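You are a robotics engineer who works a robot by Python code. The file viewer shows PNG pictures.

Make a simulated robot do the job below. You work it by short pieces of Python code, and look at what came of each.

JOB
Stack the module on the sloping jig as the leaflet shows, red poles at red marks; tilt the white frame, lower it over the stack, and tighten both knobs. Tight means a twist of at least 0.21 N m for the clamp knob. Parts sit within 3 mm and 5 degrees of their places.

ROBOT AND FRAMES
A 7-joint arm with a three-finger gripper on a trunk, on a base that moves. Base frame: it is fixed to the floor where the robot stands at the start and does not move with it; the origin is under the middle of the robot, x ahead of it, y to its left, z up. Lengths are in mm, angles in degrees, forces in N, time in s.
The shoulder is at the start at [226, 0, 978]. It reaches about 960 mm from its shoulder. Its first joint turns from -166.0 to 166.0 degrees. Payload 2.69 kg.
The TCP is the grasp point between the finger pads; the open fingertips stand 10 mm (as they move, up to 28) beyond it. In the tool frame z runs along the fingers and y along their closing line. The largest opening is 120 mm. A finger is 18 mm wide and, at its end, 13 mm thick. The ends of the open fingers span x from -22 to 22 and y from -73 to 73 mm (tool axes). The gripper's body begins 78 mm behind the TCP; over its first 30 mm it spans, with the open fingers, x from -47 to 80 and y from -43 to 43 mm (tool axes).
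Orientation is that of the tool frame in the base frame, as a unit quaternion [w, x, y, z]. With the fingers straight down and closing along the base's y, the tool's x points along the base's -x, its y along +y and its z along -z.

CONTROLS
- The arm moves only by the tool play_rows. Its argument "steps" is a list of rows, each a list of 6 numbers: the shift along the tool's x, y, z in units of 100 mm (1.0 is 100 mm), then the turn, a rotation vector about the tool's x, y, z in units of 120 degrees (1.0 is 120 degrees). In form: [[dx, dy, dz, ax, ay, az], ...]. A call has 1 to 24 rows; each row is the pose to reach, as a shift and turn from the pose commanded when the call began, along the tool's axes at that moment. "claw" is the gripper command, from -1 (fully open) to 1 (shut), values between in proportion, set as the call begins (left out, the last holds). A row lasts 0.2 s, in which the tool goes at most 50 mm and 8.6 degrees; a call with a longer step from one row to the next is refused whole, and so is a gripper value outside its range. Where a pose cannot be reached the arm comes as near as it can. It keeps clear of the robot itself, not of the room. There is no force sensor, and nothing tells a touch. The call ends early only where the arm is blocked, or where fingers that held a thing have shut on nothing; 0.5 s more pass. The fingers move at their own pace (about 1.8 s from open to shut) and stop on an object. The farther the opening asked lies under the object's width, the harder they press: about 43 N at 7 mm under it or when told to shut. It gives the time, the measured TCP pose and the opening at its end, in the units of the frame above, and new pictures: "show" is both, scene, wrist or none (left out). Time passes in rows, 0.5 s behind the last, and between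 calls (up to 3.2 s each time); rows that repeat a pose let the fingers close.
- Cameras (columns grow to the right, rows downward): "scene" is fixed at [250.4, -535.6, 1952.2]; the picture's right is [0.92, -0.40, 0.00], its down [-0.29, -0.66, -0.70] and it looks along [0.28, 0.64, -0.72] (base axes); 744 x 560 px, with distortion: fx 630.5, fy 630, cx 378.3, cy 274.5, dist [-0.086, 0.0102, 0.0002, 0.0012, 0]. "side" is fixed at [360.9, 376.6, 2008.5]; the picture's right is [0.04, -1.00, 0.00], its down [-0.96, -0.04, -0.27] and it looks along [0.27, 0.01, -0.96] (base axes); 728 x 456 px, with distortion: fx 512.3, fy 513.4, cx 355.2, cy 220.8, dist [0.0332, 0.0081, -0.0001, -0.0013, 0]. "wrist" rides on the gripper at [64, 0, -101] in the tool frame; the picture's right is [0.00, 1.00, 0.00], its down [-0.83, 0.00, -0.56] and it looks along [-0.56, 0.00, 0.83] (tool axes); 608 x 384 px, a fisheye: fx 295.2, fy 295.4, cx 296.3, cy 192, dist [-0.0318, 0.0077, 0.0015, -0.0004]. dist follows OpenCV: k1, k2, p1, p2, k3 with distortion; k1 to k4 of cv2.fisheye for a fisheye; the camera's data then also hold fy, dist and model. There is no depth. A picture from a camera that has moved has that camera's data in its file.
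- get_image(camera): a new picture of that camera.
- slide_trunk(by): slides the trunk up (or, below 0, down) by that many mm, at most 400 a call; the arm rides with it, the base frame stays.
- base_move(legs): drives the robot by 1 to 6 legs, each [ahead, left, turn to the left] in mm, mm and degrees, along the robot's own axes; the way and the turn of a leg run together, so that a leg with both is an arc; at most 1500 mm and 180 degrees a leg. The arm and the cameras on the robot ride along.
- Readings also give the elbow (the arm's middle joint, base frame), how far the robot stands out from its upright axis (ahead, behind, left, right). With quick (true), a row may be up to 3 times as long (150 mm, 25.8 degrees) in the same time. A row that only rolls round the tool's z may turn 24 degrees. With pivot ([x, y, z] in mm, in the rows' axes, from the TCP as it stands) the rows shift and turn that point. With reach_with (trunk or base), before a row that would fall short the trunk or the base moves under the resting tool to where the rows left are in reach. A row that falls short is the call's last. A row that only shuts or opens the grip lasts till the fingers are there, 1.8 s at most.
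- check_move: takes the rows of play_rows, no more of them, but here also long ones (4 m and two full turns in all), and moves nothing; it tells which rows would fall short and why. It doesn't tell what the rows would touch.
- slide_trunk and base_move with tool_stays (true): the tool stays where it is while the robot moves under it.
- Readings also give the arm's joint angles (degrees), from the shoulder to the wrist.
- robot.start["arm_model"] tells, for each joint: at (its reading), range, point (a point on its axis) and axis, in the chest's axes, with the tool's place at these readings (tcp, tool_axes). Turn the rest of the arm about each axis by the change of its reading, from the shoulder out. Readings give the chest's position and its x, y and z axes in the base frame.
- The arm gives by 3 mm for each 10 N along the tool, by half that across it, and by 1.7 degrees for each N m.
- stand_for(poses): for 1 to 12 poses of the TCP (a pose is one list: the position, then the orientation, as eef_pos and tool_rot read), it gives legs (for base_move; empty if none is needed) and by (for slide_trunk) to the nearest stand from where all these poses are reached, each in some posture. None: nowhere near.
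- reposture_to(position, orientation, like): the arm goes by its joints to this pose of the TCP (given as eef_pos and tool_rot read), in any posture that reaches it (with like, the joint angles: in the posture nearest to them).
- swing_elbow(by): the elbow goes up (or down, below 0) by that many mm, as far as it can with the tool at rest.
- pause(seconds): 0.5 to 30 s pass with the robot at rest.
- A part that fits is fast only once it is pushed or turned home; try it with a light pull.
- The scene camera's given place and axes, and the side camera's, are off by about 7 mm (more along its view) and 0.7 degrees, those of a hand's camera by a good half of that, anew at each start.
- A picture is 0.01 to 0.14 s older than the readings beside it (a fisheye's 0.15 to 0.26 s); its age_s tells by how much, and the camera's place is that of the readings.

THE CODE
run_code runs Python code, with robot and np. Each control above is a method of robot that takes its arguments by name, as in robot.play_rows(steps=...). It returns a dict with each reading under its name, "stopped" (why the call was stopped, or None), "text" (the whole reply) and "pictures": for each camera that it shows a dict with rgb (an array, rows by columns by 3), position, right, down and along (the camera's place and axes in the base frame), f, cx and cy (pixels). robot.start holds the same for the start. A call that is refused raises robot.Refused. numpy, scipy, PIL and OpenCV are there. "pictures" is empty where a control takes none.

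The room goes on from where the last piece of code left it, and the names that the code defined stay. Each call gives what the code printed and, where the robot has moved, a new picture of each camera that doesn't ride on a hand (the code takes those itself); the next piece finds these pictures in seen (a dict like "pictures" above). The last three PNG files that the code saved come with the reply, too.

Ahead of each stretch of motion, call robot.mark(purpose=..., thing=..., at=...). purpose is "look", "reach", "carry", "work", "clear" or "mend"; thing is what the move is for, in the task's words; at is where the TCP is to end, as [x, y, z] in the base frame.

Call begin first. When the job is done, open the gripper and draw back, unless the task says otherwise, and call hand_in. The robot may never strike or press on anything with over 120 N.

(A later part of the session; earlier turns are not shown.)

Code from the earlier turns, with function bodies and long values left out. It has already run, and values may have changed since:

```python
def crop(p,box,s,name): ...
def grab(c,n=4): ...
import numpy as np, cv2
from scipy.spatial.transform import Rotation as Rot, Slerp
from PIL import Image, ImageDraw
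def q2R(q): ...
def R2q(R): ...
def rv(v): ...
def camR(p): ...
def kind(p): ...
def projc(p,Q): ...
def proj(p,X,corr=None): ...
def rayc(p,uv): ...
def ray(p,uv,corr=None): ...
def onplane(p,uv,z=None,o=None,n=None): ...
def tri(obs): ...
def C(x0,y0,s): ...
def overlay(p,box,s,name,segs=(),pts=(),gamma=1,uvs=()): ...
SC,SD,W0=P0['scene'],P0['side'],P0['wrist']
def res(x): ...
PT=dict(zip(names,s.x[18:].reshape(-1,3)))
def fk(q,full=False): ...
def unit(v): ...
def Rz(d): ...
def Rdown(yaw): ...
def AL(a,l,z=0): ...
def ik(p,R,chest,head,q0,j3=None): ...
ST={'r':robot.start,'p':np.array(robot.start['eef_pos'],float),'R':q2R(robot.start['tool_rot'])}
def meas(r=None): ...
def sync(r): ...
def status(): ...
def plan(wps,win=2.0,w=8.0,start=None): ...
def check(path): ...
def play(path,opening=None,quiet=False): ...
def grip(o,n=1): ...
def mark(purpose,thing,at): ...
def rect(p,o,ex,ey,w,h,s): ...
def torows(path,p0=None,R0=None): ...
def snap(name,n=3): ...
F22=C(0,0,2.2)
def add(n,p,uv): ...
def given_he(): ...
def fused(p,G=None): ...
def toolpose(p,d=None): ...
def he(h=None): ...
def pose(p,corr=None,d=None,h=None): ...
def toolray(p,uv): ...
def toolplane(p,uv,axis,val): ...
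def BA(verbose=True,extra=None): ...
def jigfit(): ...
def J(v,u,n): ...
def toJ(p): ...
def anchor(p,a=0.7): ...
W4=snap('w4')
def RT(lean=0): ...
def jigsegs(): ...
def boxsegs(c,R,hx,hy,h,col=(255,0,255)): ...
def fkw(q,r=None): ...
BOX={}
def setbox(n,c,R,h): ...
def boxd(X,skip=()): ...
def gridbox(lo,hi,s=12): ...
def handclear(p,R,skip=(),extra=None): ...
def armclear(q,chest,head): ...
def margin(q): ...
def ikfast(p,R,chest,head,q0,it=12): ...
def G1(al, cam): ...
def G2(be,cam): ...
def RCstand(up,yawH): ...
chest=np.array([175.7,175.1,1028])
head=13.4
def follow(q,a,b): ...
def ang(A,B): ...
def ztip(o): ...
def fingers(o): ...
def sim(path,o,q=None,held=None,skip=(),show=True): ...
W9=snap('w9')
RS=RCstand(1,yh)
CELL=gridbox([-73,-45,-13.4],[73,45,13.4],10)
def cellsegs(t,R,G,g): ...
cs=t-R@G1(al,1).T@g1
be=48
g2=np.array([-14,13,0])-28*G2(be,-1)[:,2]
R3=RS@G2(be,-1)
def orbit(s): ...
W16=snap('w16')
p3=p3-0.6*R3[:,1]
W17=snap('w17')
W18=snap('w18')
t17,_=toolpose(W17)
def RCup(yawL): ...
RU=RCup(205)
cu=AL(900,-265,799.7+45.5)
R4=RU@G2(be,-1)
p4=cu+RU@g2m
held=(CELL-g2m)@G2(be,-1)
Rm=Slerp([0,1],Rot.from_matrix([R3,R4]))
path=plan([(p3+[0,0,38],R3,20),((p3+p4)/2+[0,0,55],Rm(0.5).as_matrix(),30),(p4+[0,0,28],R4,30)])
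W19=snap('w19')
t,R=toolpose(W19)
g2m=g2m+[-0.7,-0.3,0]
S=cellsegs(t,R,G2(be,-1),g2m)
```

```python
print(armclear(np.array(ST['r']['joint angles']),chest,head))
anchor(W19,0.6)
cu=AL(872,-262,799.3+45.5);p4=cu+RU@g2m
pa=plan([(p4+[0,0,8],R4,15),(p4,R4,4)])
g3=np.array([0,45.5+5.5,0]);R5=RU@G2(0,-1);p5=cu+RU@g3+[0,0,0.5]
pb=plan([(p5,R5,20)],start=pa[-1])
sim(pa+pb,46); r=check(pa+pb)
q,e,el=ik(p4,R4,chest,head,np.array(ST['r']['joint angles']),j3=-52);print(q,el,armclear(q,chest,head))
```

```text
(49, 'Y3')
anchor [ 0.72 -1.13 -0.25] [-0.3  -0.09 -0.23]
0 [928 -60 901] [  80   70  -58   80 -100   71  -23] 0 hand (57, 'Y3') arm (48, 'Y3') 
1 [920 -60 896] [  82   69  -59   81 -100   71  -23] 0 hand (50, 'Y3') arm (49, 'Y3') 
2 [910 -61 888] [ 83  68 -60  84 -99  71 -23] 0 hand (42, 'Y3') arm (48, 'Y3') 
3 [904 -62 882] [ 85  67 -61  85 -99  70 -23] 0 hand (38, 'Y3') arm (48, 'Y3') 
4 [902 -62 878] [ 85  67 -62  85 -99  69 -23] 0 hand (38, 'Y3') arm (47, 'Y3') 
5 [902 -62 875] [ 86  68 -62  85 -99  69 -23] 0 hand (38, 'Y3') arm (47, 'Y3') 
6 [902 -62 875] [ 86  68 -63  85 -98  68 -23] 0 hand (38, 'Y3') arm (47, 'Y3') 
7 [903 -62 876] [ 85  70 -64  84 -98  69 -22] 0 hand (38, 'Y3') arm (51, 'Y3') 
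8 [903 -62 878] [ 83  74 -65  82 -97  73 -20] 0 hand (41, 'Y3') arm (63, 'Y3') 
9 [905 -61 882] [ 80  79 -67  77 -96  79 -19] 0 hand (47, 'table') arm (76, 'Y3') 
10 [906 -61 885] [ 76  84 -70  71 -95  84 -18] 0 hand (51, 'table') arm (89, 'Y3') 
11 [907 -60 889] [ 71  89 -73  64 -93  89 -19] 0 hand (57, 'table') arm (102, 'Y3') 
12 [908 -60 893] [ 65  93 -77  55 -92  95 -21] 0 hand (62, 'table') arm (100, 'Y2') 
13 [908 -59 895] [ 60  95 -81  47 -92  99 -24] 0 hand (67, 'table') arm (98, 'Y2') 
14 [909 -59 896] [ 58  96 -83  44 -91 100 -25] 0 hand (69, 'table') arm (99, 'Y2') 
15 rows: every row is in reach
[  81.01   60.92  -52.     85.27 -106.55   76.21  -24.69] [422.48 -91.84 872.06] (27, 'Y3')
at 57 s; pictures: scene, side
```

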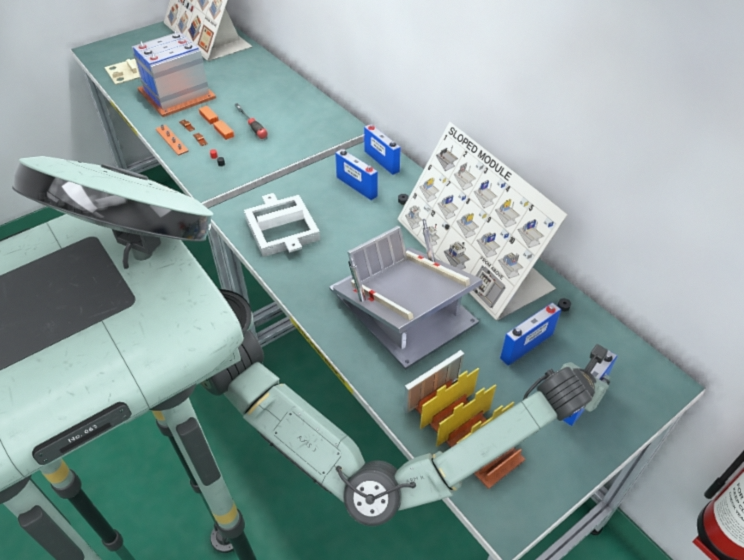

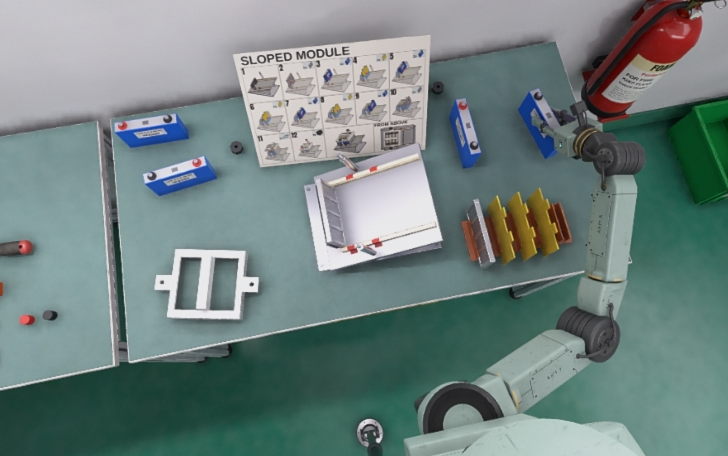

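```python
q=np.array(ST['r']['joint angles']);worst=99
for p,R in pb:
    q,e,el=ik(p,R,chest,head,q,j3=-54);c_=armclear(q,chest,head);worst=min(worst,c_[0]);print(q.round(),el.round(),c_)
assert worst>20
play(pa); grip(48); play(pb)
W20=snap('w20'); S=boxsegs(cu+[0,0,46],R5,73.5,13.5,91); overlay(W20,(0,0,608,384),2.2,'a.png',S)
```

```text
[  81.   63.  -54.   84. -106.   77.  -24.] [425. -97. 885.] (33, 'Y3')
[  79.   67.  -54.   82. -107.   81.  -22.] [441. -97. 904.] (38, 'Y3')
[  75.   71.  -54.   77. -108.   88.  -21.] [464. -93. 929.] (44, 'Y3')
[  70.   75.  -54.   71. -110.   94.  -20.] [489. -82. 953.] (50, 'Y3')
[  65.   78.  -54.   64. -112.  101.  -21.] [515. -66. 976.] (56, 'Y2')
[  60.   82.  -54.   55. -116.  106.  -24.] [541. -43. 998.] (44, 'Y2')
[  55.   85.  -54.   48. -119.  110.  -27.] [ 560.  -21. 1015.] (44, 'Y2')
[  53.   86.  -54.   44. -120.  111.  -28.] [ 567.  -12. 1021.] (47, 'Y2')
t 58.5 stopped None pos [903.8 -61.1 875. ] open 27.2 | meas-cmd(tool) [ 1.37 -0.24  0.9 ] [-0.08  0.    0.18]
   q [83.9, 65.2, -58.6, 85.1, -101.6, 71.5, -23.2] elbow [411.9, -108.1, 891.4] base [54.2, 147.7, 13.3] chest [175.6, 175.6, 1026.8]
t 59.5 stopped None pos [903.8 -61.1 875.2] open 47.7 | meas-cmd(tool) [ 1.52 -0.24  0.76] [-0.04 -0.01  0.08]
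   q [83.9, 65.2, -58.6, 85.0, -101.6, 71.4, -23.3] elbow [413.9, -108.4, 892.1] base [54.2, 147.7, 13.3] chest [175.1, 175.7, 1026.9]
t 61.5 stopped None pos [909.3 -58.6 897. ] open 47.7 | meas-cmd(tool) [ 0.87 -0.18 -0.7 ] [-0.02  0.11  0.04]
   q [56.6, 92.4, -72.3, 43.9, -101.2, 103.8, -25.3] elbow [560.6, -22.3, 1052.7] base [54.2, 147.7, 13.3] chest [174.9, 176.2, 1026.9]
at 62 s; pictures: scene, side, a.png
```

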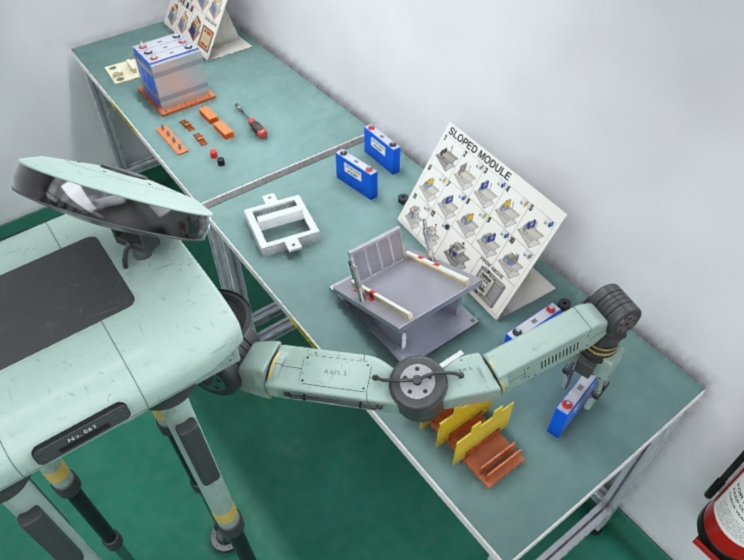

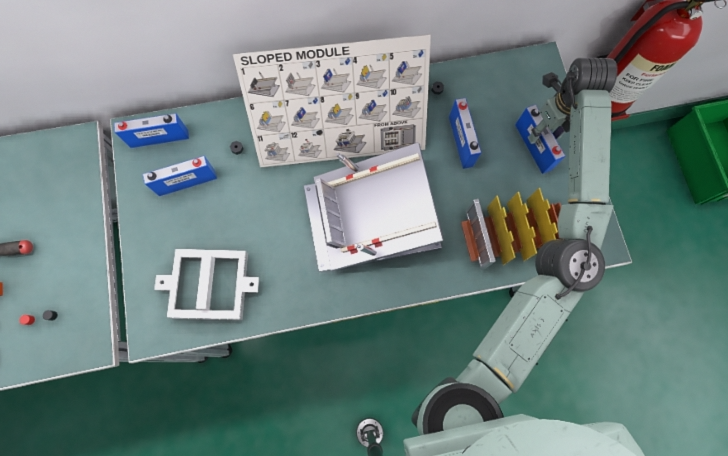

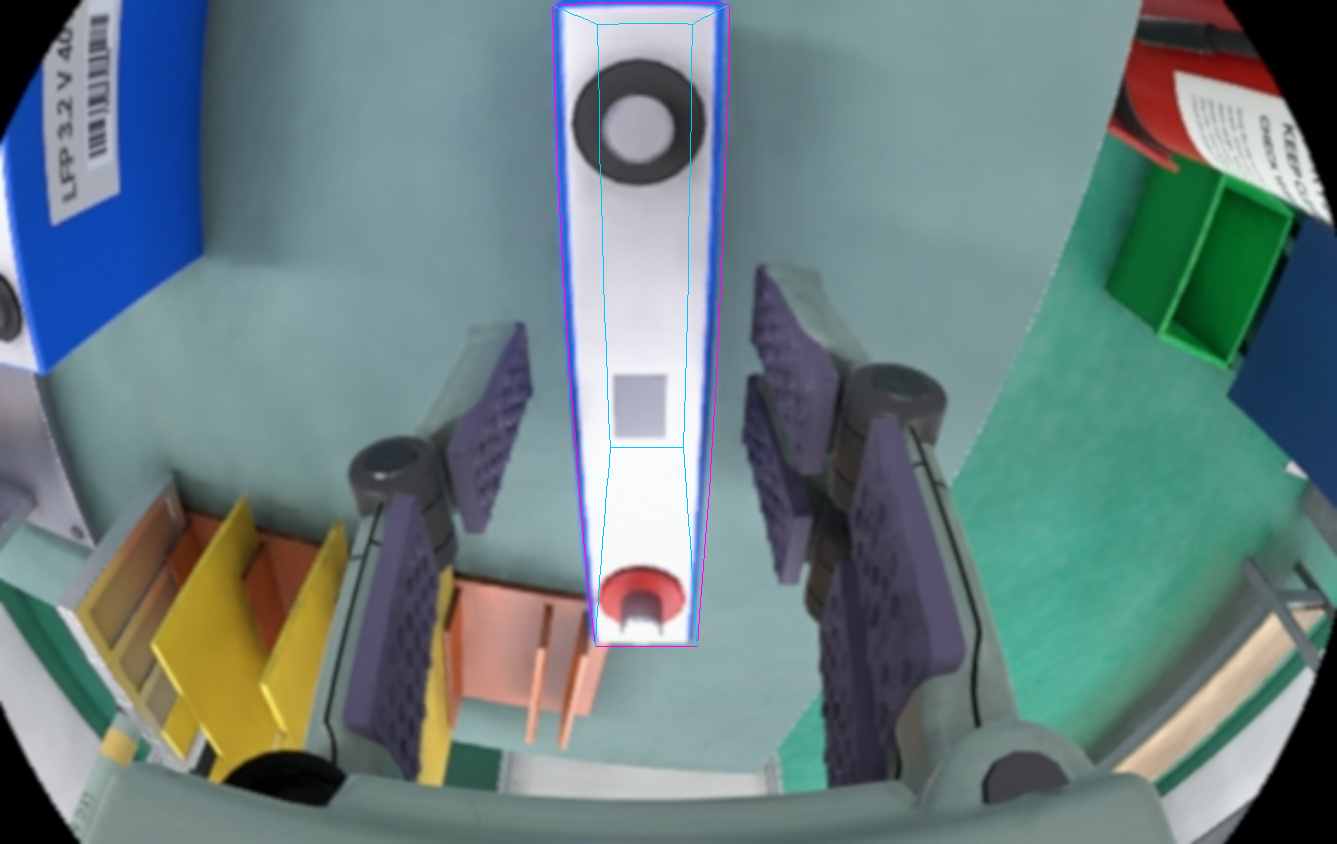

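```python
mark('reach','cell',p5)
r=grip(25)
if 25.5<r['opening']<29: r=grip(19)
W21=snap('w21'); overlay(W21,(0,0,608,384),2.2,'a.png',S)
```

```text
t 62.7 stopped None pos [909.4 -58.7 897.1] open 27.0 | meas-cmd(tool) [ 0.92 -0.04 -0.8 ] [-0.02  0.11  0.18]
   q [56.6, 92.4, -72.3, 43.9, -101.2, 103.8, -25.2] elbow [560.6, -22.3, 1052.7] base [54.2, 147.7, 13.3] chest [175.0, 176.1, 1026.9]
t 63.5 stopped None pos [909.4 -58.8 897.1] open 27.0 | meas-cmd(tool) [ 0.87  0.05 -0.8 ] [-0.02  0.11  0.18]
   q [56.6, 92.4, -72.3, 43.8, -101.2, 103.8, -25.2] elbow [556.5, -21.4, 1053.8] base [54.2, 147.7, 13.3] chest [175.0, 176.1, 1026.9]
at 64 s; pictures: scene, side, a.png
```

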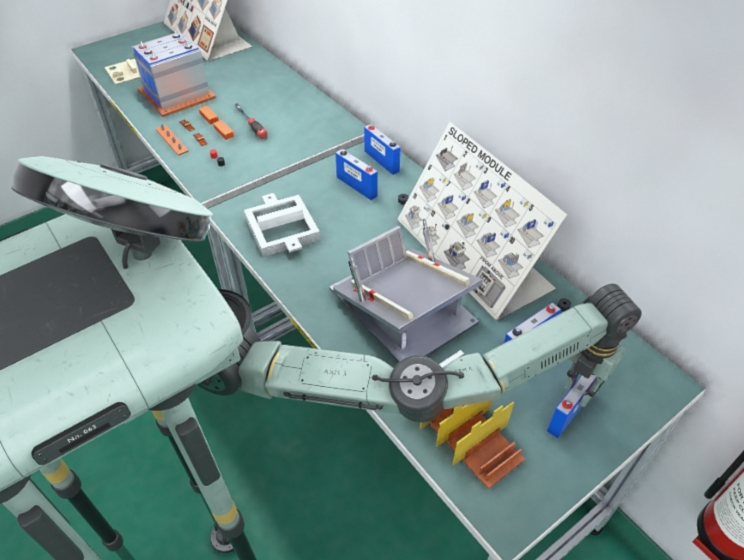

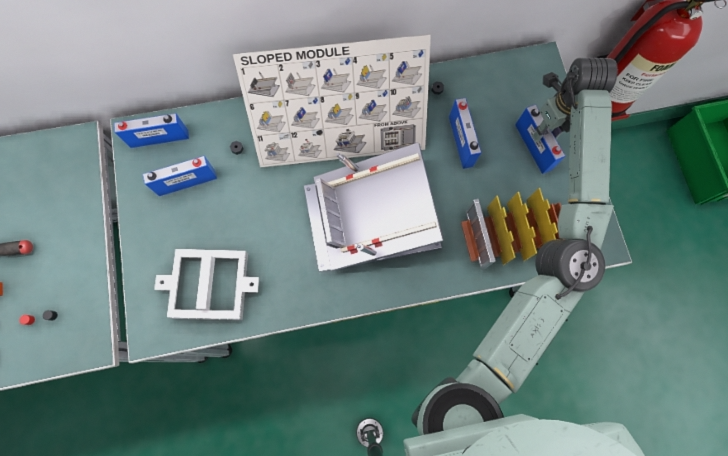

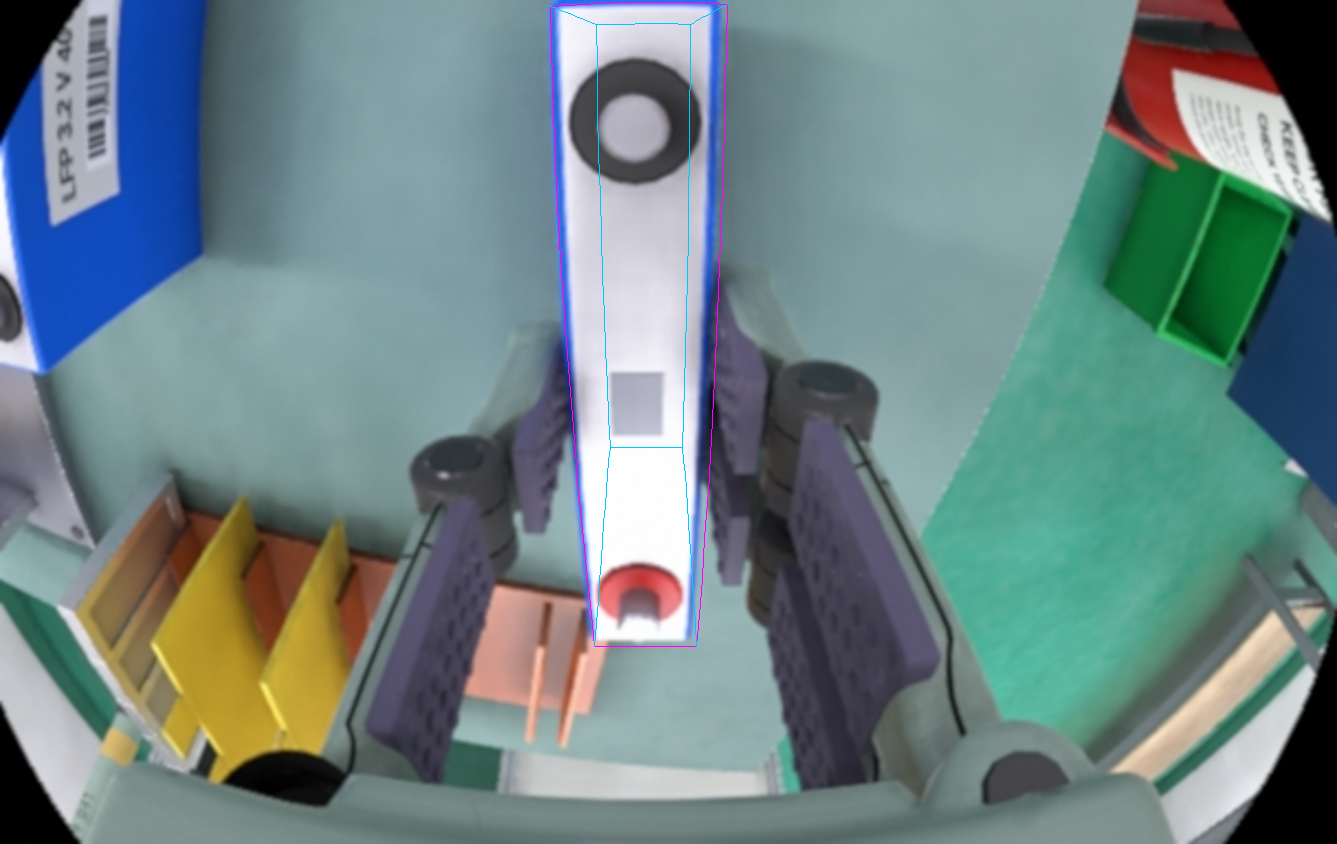

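```python
CENTER=[(F22(633.5,2),2.7),(F22(642,658),2.7),(F22(635.5,120.5),4.5),(F22(636.5,404),6.8),(F22(640,594),4.5),(F22(632.5,715),-55)]
def extra(X,h):
    HR,Ht=he(h);r=[]
    for uv,z in CENTER:
        d=(rayc(W4,uv)@HR.T)[0]; r.append((Ht+d*(z-Ht[2])/d[2])[1]/0.15)
    return np.array(r)
for n,uv in {'knobR':(314,43),'D_t2':(55,463),'D_t1':(16,443)}.items(): print(n,proj(W19,PT[n])[0]-F22(*uv)); add(n,W19,F22(*uv))
c19=C(490,290,6)
for n,uv in {'D_t1':(97,263),'D_t2':(147,308),'D_t3':(427,117),'D_t4':(376,74)}.items(): add(n,SC,c19(*uv))
add('D_t3',W19,F22(232,62)); add('D_t3',W16,F22(1245,228)); add('D_t4',W16,F22(1307,204))
for n,uv in {'deck_nh':(594,667),'postn_tip':(766,786),'scr_nl':(872,290),'scr_fl':(1139,380),'leaf_bl':(1326,317)}.items(): print(n,proj(W9,PT[n])[0]-F22(*uv)); add(n,W9,F22(*uv))
BA(False,extra); OJ,RJ,xj=jigfit()
print([PT['D_t%d'%i] for i in (1,2,3,4)],PT['knobR'],PT['A_t1'])
def inhand(p,uvs,L):
    z=5
    for i in range(8):
        X=toolplane(p,uvs,2,z); l=(X[0,0]+X[1,0]-X[2,0]-X[3,0])/2; z=(z-he()[1][2])*L/l+he()[1][2]
    print(X); return X.mean(0)
ih=inhand(W21,[F22(550,4),F22(722,2),F22(593,643),F22(693,643)],147); print(ih,toolplane(W21,F22(636.5,404),2,ih[2]),toolpose(W21)[0],toolpose(W20)[0])
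```

```text
knobR [ 0.6 -0. ]
D_t2 [-4.83  0.13]
D_t1 [1.45 0.14]
deck_nh [-0.94  0.05]
postn_tip [-1.63 -0.26]
scr_nl [-0.31  0.4 ]
scr_fl [-2.66  1.39]
leaf_bl [-2.55  5.8 ]
rms 0.7197912835661333
[[ 0.94 -6.87  5.21 -0.83  0.38 -0.03]
 [-0.37  0.04 -6.21  0.06  0.09  0.11]
 [ 1.68  2.41  3.5  -0.22  0.22 -0.03]
 [-0.33 -0.1   0.48 -0.    0.03 -0.01]
 [-0.13  0.05  0.75  0.02 -0.04  0.02]
 [-0.37  0.56 -0.19  0.01 -0.02  0.15]
 [ 0.8   0.64 -0.8   0.07  0.1   0.08]
 [ 0.11 -0.5  -0.12  0.03 -0.07 -0.1 ]
 [-0.24 -0.93 -0.23  0.04 -0.05 -0.18]
 [-0.06 -0.03  0.36  0.01 -0.01  0.01]
 [ 0.29  0.65 -0.18  0.01 -0.   -0.01]
 [ 0.09 -0.28  0.38  0.04 -0.02 -0.04]
 [-0.21 -0.17 -0.53 -0.04  0.04  0.  ]]
he sd [0.3  0.11 0.7  0.04 0.05 0.04]
[690.8  432.08 847.74  13.06  21.05 117.25  40.06 229.72  82.08  17.14  26.71  30.24  71.47  58.32  13.99 102.27  71.93 113.23]
{'deck_nh': [-0.1, -0.6, -0.2], 'deck_fh': [0.2, 0.6, -0.5], 'deck_nl': [0.7, 0.6, -1.9], 'deck_fl': [0.5, -0.6, -0.5], 'mk_n1': [0.2, 0.0, -0.6], 'mk_f2': [0.5, 0.1, -0.1], 'mk_n3': [0.4, -0.3, 0.4], 'mk_f4': [0.0, 0.2, 0.3], 'stop_bn': [0.8, 0.8, -0.5], 'stop_bf': [-0.8, -0.4, 2.1], 'stop_tnf': [-1.4, -0.1, 0.8], 'stop_tff': [0.1, -0.2, -0.6], 'stop_tnb': [0.1, -0.1, 0.0], 'stop_tfb': [0.2, 0.1, -0.2], 'postn_tip': [-0.4, 0.6, -0.9], 'postf_tip': [-0.4, -0.6, 0.9]}
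[array([845.24, 120.19, 889.63]), array([851.02,  95.46, 888.44]), array([993.71, 129.06, 888.85]), array([988.96, 154.18, 888.24])] [1061.53  185.2   819.92] [478.14 444.77 888.98]
[[ 73.67 -12.99   7.39]
 [ 73.7   13.38   7.39]
 [-73.33 -12.99   7.39]
 [-73.29  13.5    7.39]]
[0.19 0.22 7.39] [ 0.85 -0.27  7.39] [908.99 -58.66 897.14] [908.86 -58.47 897.04]
at 64 s; pictures: none, as the robot has not moved
```

```python
def placepose(U0,t,ih,H,th,g0=0,dn=0):
    R=RT(th);zb=ih[2]+H
    a=(RJ.T@R@[ih[0],-t/2,zb])*[1,-1,1];b=(RJ.T@R@[ih[0],t/2,zb])*[1,-1,1]
    return np.array([-a[0],U0+g0-a[1],dn-b[2]]),R
def heldbox(ih,t,H=91): return gridbox([ih[0]-74,-t/2,ih[2]],[ih[0]+74,t/2,ih[2]+H],10)
def simq(path,o,held=None,skip=()):
    r=ST['r'];chest=np.array(r['chest position']);A=np.array(r['chest axes']);head=np.degrees(np.arctan2(A[0,1],A[0,0]))
    q=np.array(r['joint angles']);F=fingers(o);h=[];a=[];c=[];Q=[]
    for p,R in path:
        q,e=ikfast(p,R,chest,head,q,6);Q.append(q);h.append(handclear(p,R,skip,F)[0]);a.append(armclear(q,chest,head)[0])
        if held is not None: c.append(round(float(boxd(p+held@R.T,skip)[0].min())))
    print('hand',h,'\narm',a,'\nheld',c,'\nq',np.min(Q,0).round(),np.max(Q,0).round())
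    ok='every row is in reach' in check(path)['text']
    return ok,min(h),min(a),c
vun,Rp=placepose(12,27,ih,91,15);print(vun)
pre=J(*(vun+[0,14,32]))
path=plan([(p5+[0,0,35],R5,20),(p5+AL(-25,30,140),Rdown(20),42),(J(0,290,140),RT(19),48),(J(*(vun+[0,45,38])),Rp,45),(pre,Rp,22)])
ok,h,a,c=simq(path,27,heldbox(ih,27))
assert ok and h>20 and a>30 and min(c[2:])>=12
mark('carry','cell',J(*vun))
play(path)
W22=snap('w22'); t,R=toolpose(W22); print(toJ(t),np.degrees(Rot.from_matrix(Rp.T@R).as_rotvec()))
STACK=boxsegs(J(0,6,91),RT(0),74,6,91)
overlay(W22,(0,0,608,384),2.2,'a.png',jigsegs()+STACK)
```

```text
[-0.19 50.51 98.54]
hand [73, 87, 112, 114, 121, 125, 125, 125, 127, 127, 117, 116, 107, 101, 97, 76, 46, 31, 27] 
arm [86, 96, 111, 131, 152, 170, 184, 198, 210, 220, 228, 230, 224, 206, 179, 158, 147, 141, 140] 
held [2, 16, 42, 63, 46, 35, 37, 41, 48, 70, 55, 32, 24, 23, 22, 20, 18, 15, 13] 
q [ 37.  94. -78.  42. -99. 103. -26.] [ 66. 116. -70.  99. -64. 111.  66.]
19 rows: every row is in reach
t 67.8 stopped None pos [692.7 419.1 994.9] open 27.0 | meas-cmd(tool) [-0.89 -0.02 -2.18] [ 0.4  -0.08  0.17]
   q [37.7, 116.2, -81.6, 98.9, -65.2, 98.5, 64.3] elbow [578.7, 99.7, 1190.2] base [54.2, 147.7, 13.3] chest [175.3, 176.3, 1027.3]
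[ -1.28  64.82 132.15] [ 0.41 -0.08  0.16]
at 68 s; pictures: scene, side, a.png
```

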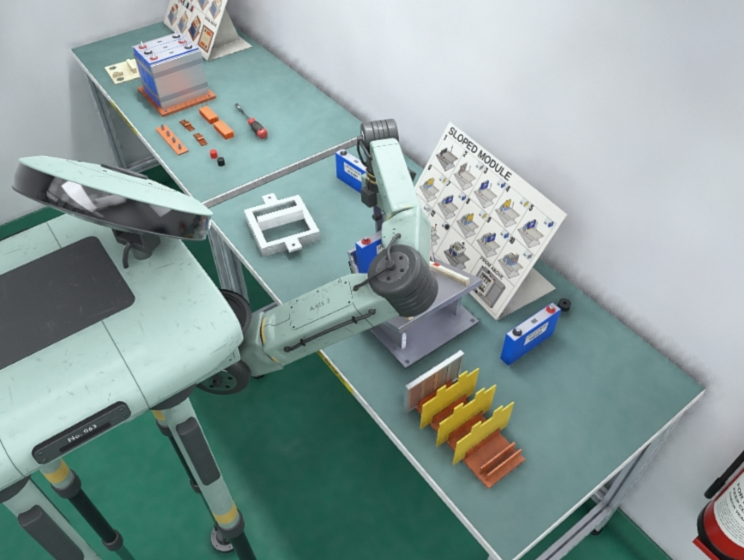

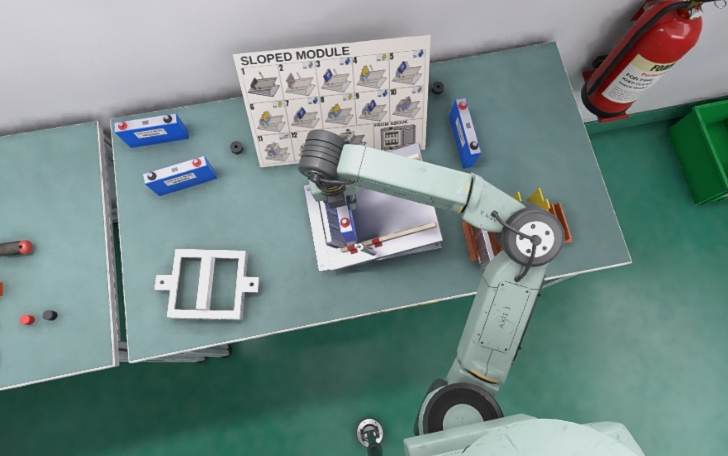

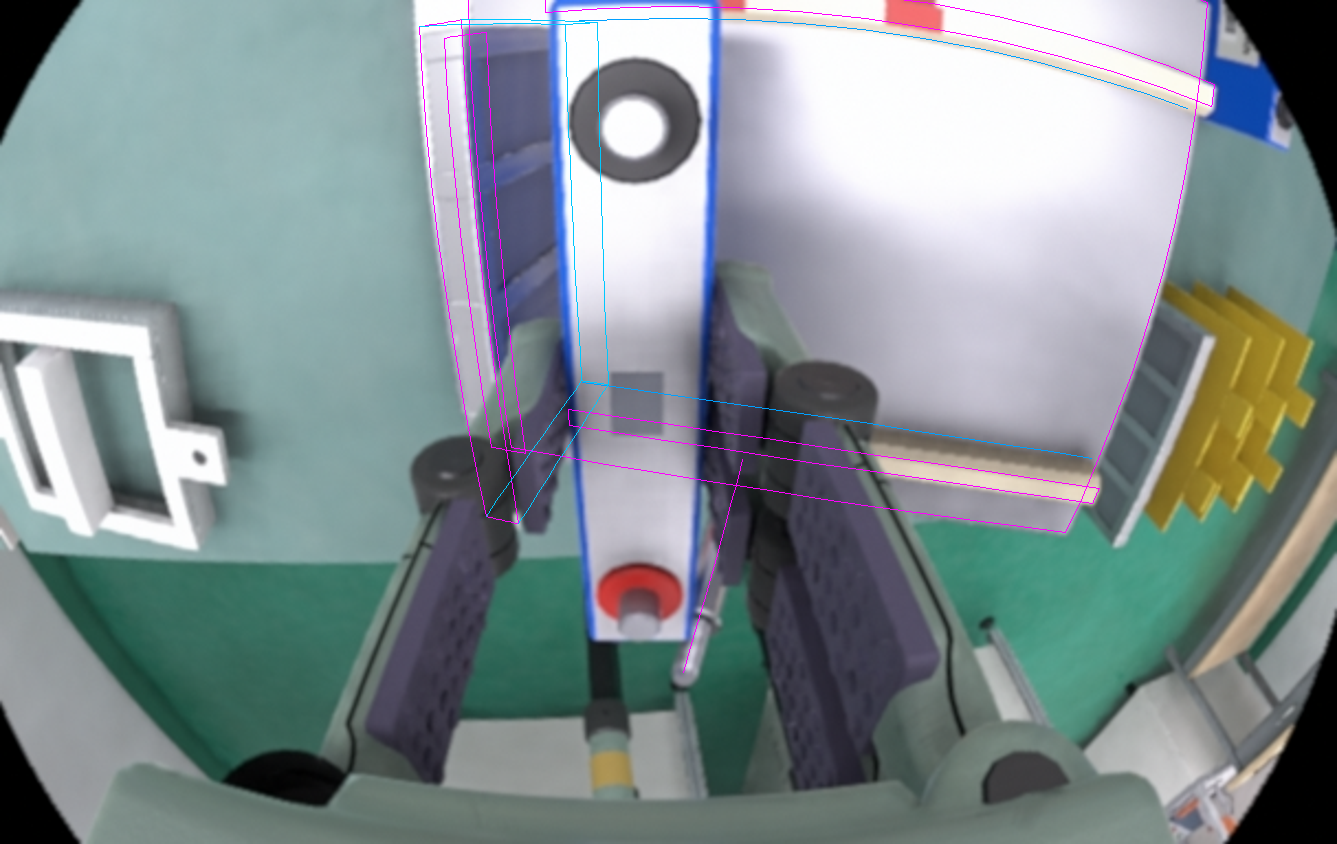

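```python
anchor(W22,0.6)
def seat(vun,Rp): play(plan([(J(*(vun+[0,7,16])),Rp,10),(J(*(vun+[0,2,2])),Rp,8),(J(*(vun+[0,-0.7,-0.3])),Rp,3)]))
def tooljig(p,Rp):
    t,R=toolpose(p); f,Rf=fkw(p['q']); print('tool in jig',toJ(t),np.degrees(Rot.from_matrix(Rp.T@R).as_rotvec()),'fk',toJ(f+[-0.7,0.1,-1.2]),np.degrees(Rot.from_matrix(Rp.T@Rf).as_rotvec()))
seat(vun,Rp)
W23=snap('w23'); tooljig(W23,Rp)
overlay(W23,(0,0,608,384),2.2,'a.png',jigsegs()+STACK)
```

```text
anchor [-1.13  0.03  1.62] [ 0.38  0.16 -0.17]
t 69.6 stopped None pos [694.1 420.  959.4] open 27.0 | meas-cmd(tool) [ 0.67  1.52 -1.94] [-0.65  0.03  0.17]
   q [37.1, 114.3, -84.9, 101.3, -67.9, 96.0, 65.7] elbow [587.6, 101.7, 1176.3] base [54.2, 147.7, 13.3] chest [175.0, 176.1, 1027.4]
tool in jig [ 0.32 51.56 99.64] [-0.62  0.03  0.18] fk [-0.61 50.44 98.54] [-0.6  -0.05  0.18]
at 70 s; pictures: scene, side, a.png
```

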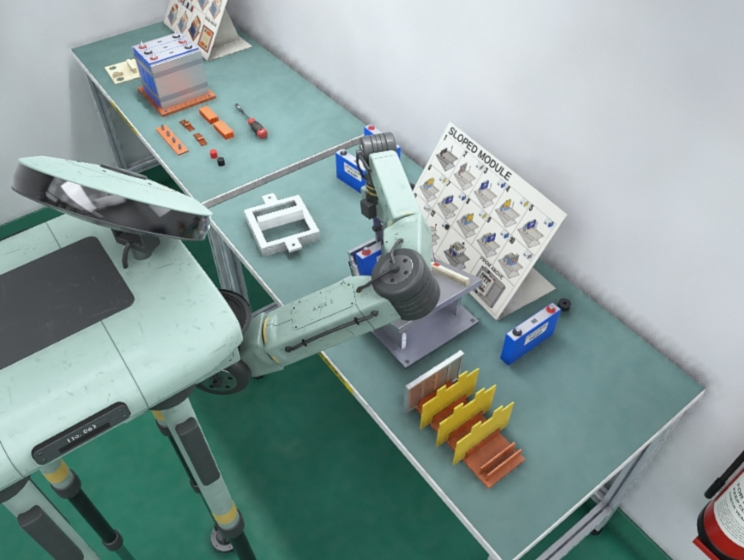

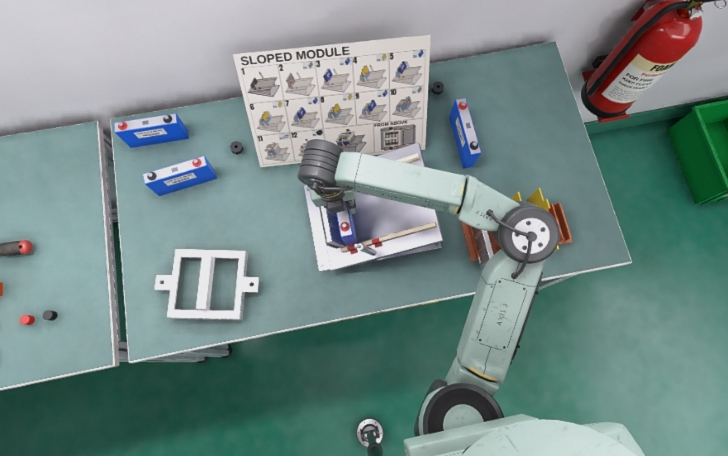

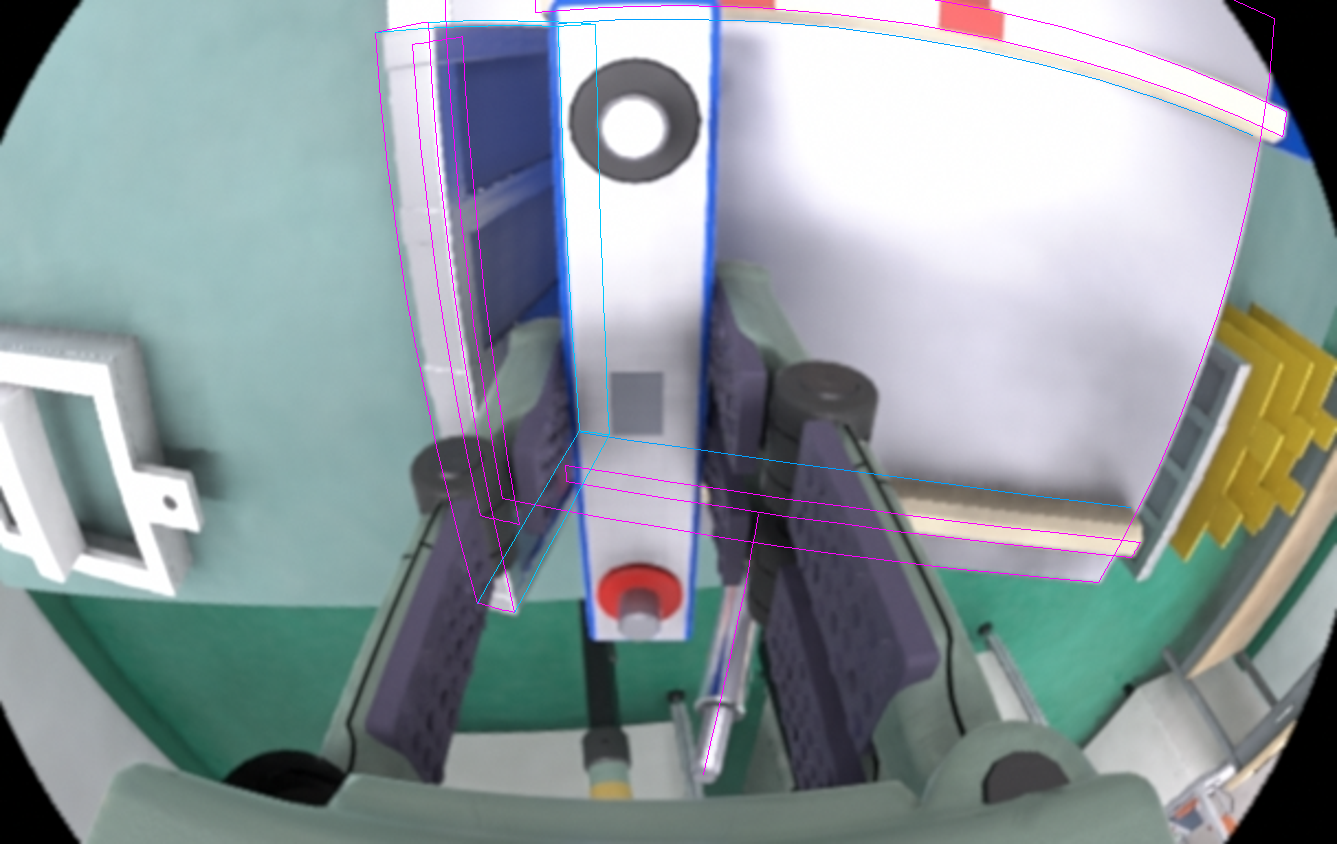

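```python
def spacer(e):
    d=PT[e+'_f']-PT[e+'_n']; return (PT[e+'_f']+PT[e+'_n'])/2,np.degrees(np.arctan2(d[1],d[0]))
cY,yY=spacer('Y3');print(cY,yY)
setbox('stack',J(0,19.5,52),RJ,[74,19.5,52])
path=plan([(J(*(vun+[0,-0.5,26])),Rp,9),(J(*(vun+[0,12,55])),Rp,25),(J(0,270,105),RT(21),48),(cY+[0,0,115],Rdown(yY),48),(cY+[0,0,72],Rdown(yY),30)])
ok,h,a,c=simq(path,33); assert ok and a>30
mark('clear','cell',J(*(vun+[0,12,55])))
grip(33)
mark('reach','spacer',cY+[0,0,7])
play(path)
W24=snap('w24'); overlay(W24,(0,0,608,384),2.2,'a.png',boxsegs(cY,Rdown(yY),73.5,1.6,90))
STACK+=boxsegs(J(0,25.6,91),RT(0),73.5,13.5,91)
def lookstack():
    overlay(grab('scene'),(335,205,455,325),9,'b.png',STACK);overlay(grab('side'),(295,150,415,280),8,'c.png',STACK)
lookstack()
```

```text
[695.14 -50.53 893.75] 12.912455158247141
hand [-15, -14, -11, 2, 17, 33, 71, 87, 79, 80, 81, 90, 81, 75, 68, 51, 34, 27] 
arm [100, 107, 115, 128, 146, 159, 170, 186, 191, 198, 205, 212, 209, 204, 197, 179, 159, 151] 
held [] 
q [ 35. 105. -83.  97. -73.  98.   7.] [ 96. 112. -69. 101. -67. 107.  67.]
18 rows: every row is in reach
t 70.2 stopped None pos [694.8 421.1 957.5] open 32.7 | meas-cmd(tool) [ 1.6   0.41 -0.15] [0.04 0.   0.06]
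   q [37.2, 114.0, -84.8, 101.3, -68.0, 95.5, 65.4] elbow [588.6, 96.8, 1179.9] base [54.2, 147.7, 13.3] chest [175.0, 176.2, 1027.4]
t 74.2 stopped None pos [698.6 -50.7 968.4] open 32.7 | meas-cmd(tool) [ 3.34  0.94 -2.65] [-0.14  0.21  0.17]
   q [95.3, 104.6, -76.6, 98.8, -73.5, 100.4, 7.4] elbow [356.1, -139.0, 1123.6] base [54.2, 147.7, 13.3] chest [175.0, 176.1, 1027.4]
at 74 s; pictures: scene, side, a.png, b.png, c.png
```

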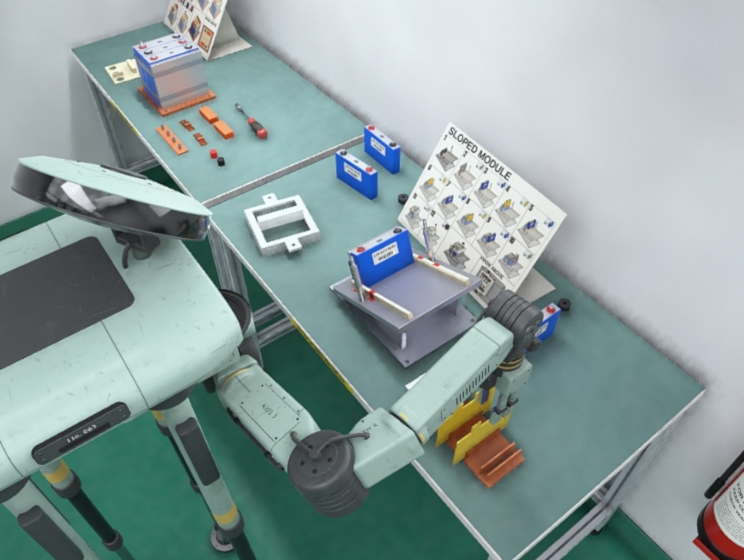

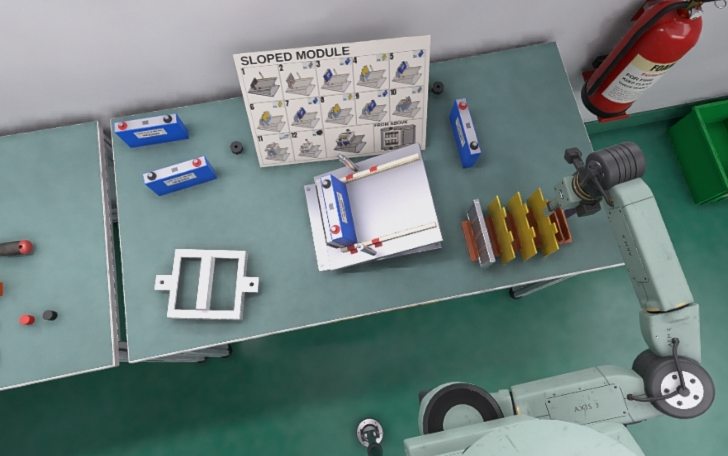

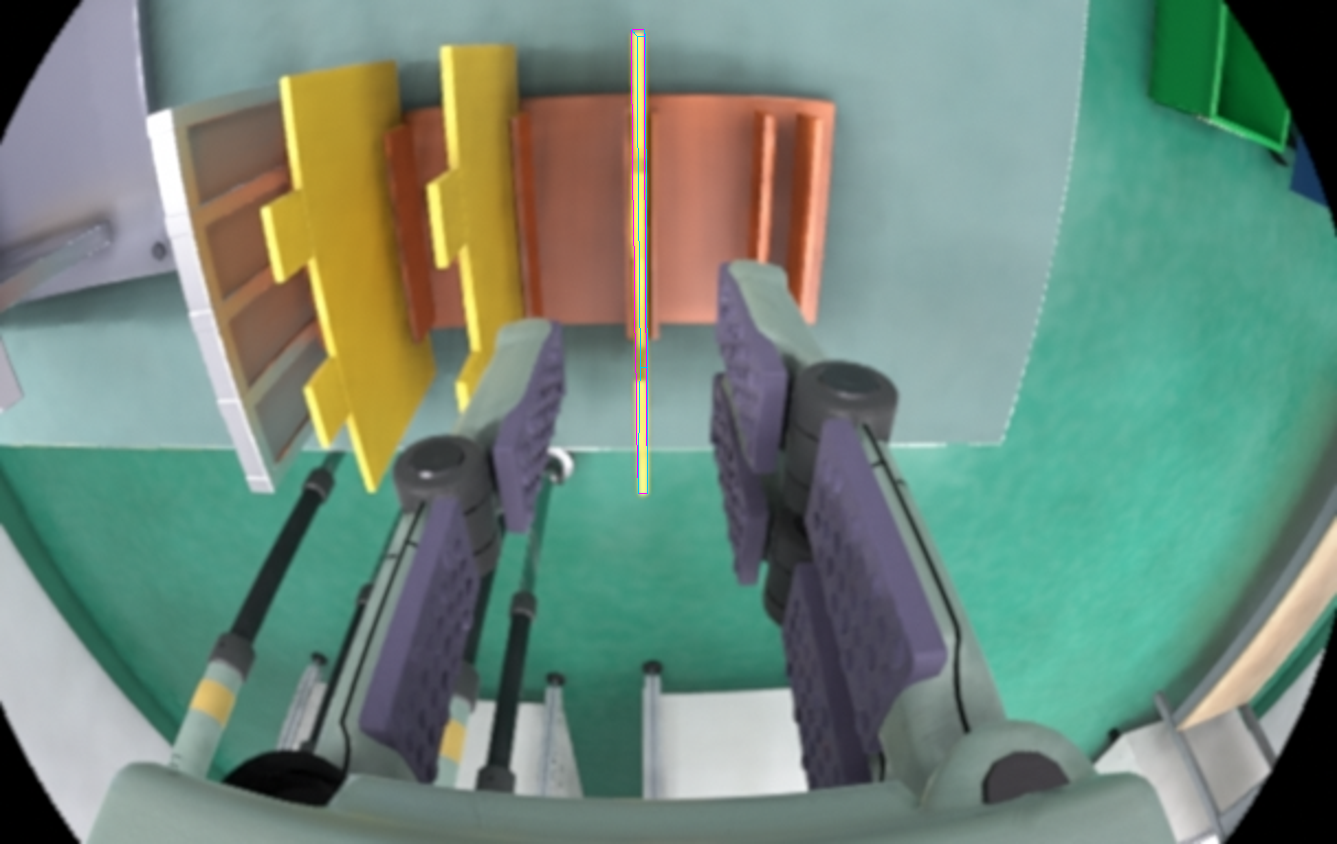

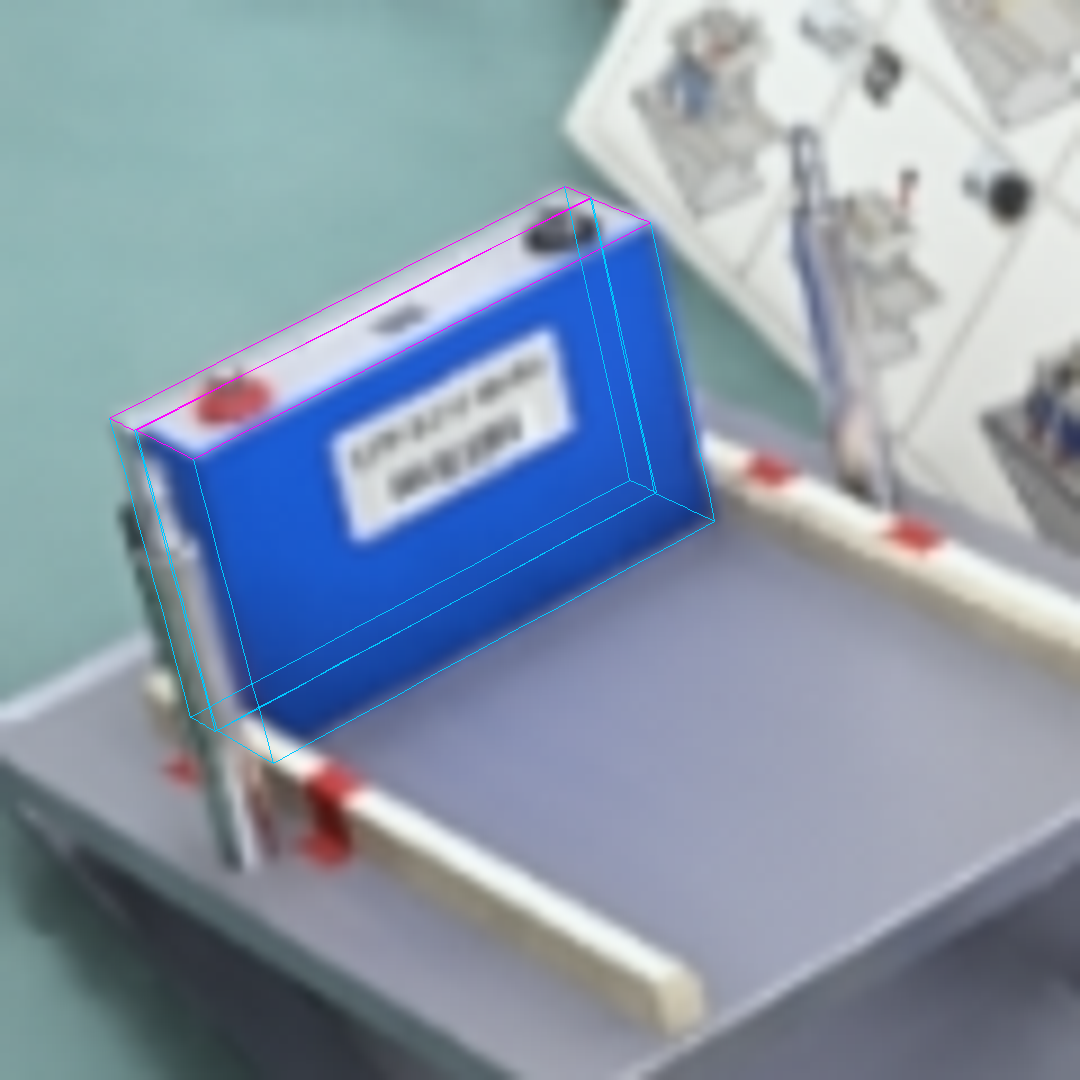

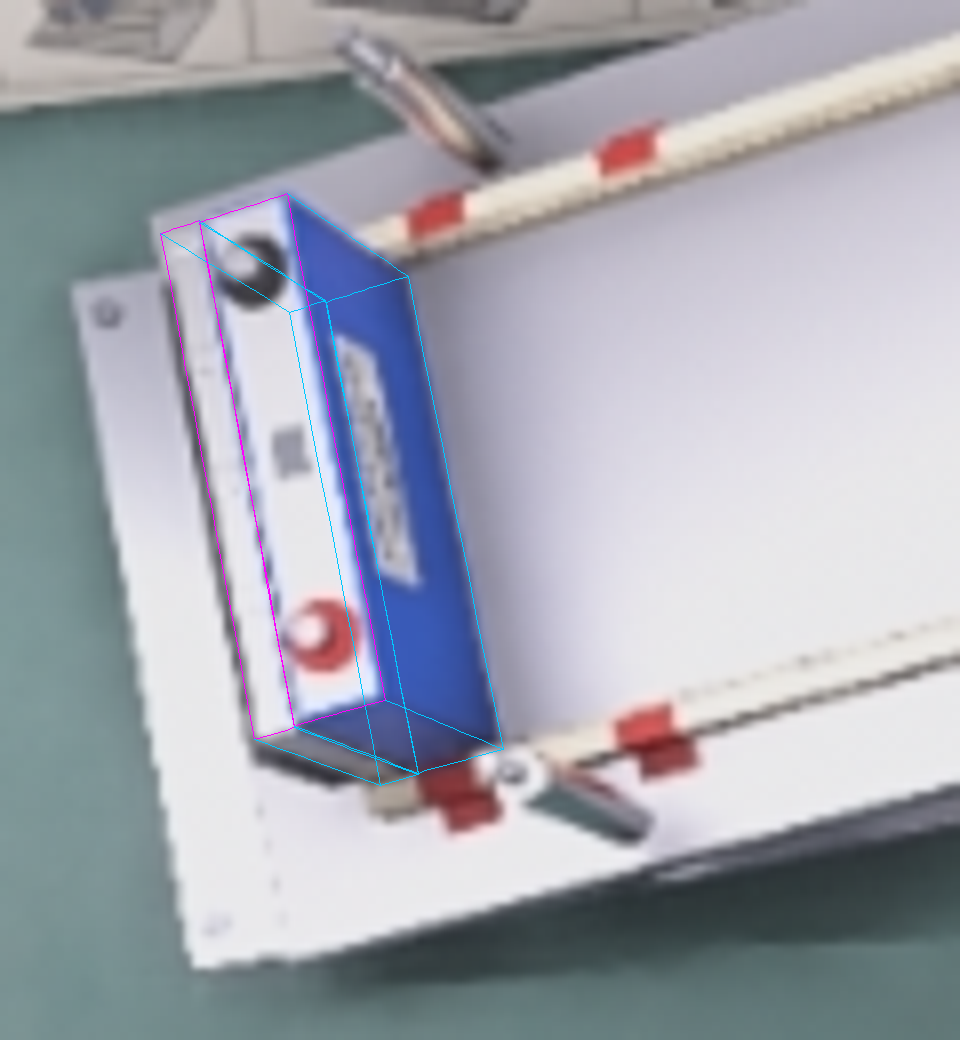

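```python
anchor(W24,0.85)
g=cY+[0,0,7];Rg=Rdown(yY)
play(plan([(g,Rg,25)]),22)
grip(0)
W25=snap('w25'); overlay(W25,(0,0,608,384),2.2,'a.png',boxsegs(cY,Rdown(yY),73.5,1.6,90))
def ends(p,name='b.png',y1=270):
    a=p['rgb'][0:50,235:345];b=p['rgb'][y1:y1+50,235:345]
    Image.fromarray(np.vstack([a,b])).resize((1100,1000),Image.BICUBIC).save(name)
def E10(X,Y,y1=270): return (235+X/10-0.5,Y/10-0.5 if Y<500 else y1+(Y-500)/10-0.5)
ends(W25)
```

```text
anchor [2.71 0.32 2.21] [-0.15 -0.2  -0.14]
t 75.7 stopped None pos [696.  -51.4 899.8] open 21.5 | meas-cmd(tool) [0.65 1.04 0.95] [-0.14  0.21  0.05]
   q [96.8, 99.9, -81.9, 103.5, -78.7, 95.3, 8.5] elbow [348.4, -145.5, 1094.7] base [54.2, 147.7, 13.3] chest [175.0, 176.1, 1027.4]
t 76.6 stopped None pos [696.1 -51.5 899.7] open 3.0 | meas-cmd(tool) [0.72 1.16 1.05] [ 0.13 -0.1   0.05]
   q [96.6, 99.9, -82.0, 103.1, -78.4, 95.7, 8.3] elbow [350.8, -150.5, 1094.3] base [54.2, 147.7, 13.3] chest [175.0, 176.1, 1027.3]
at 77 s; pictures: scene, side, a.png, b.png
```

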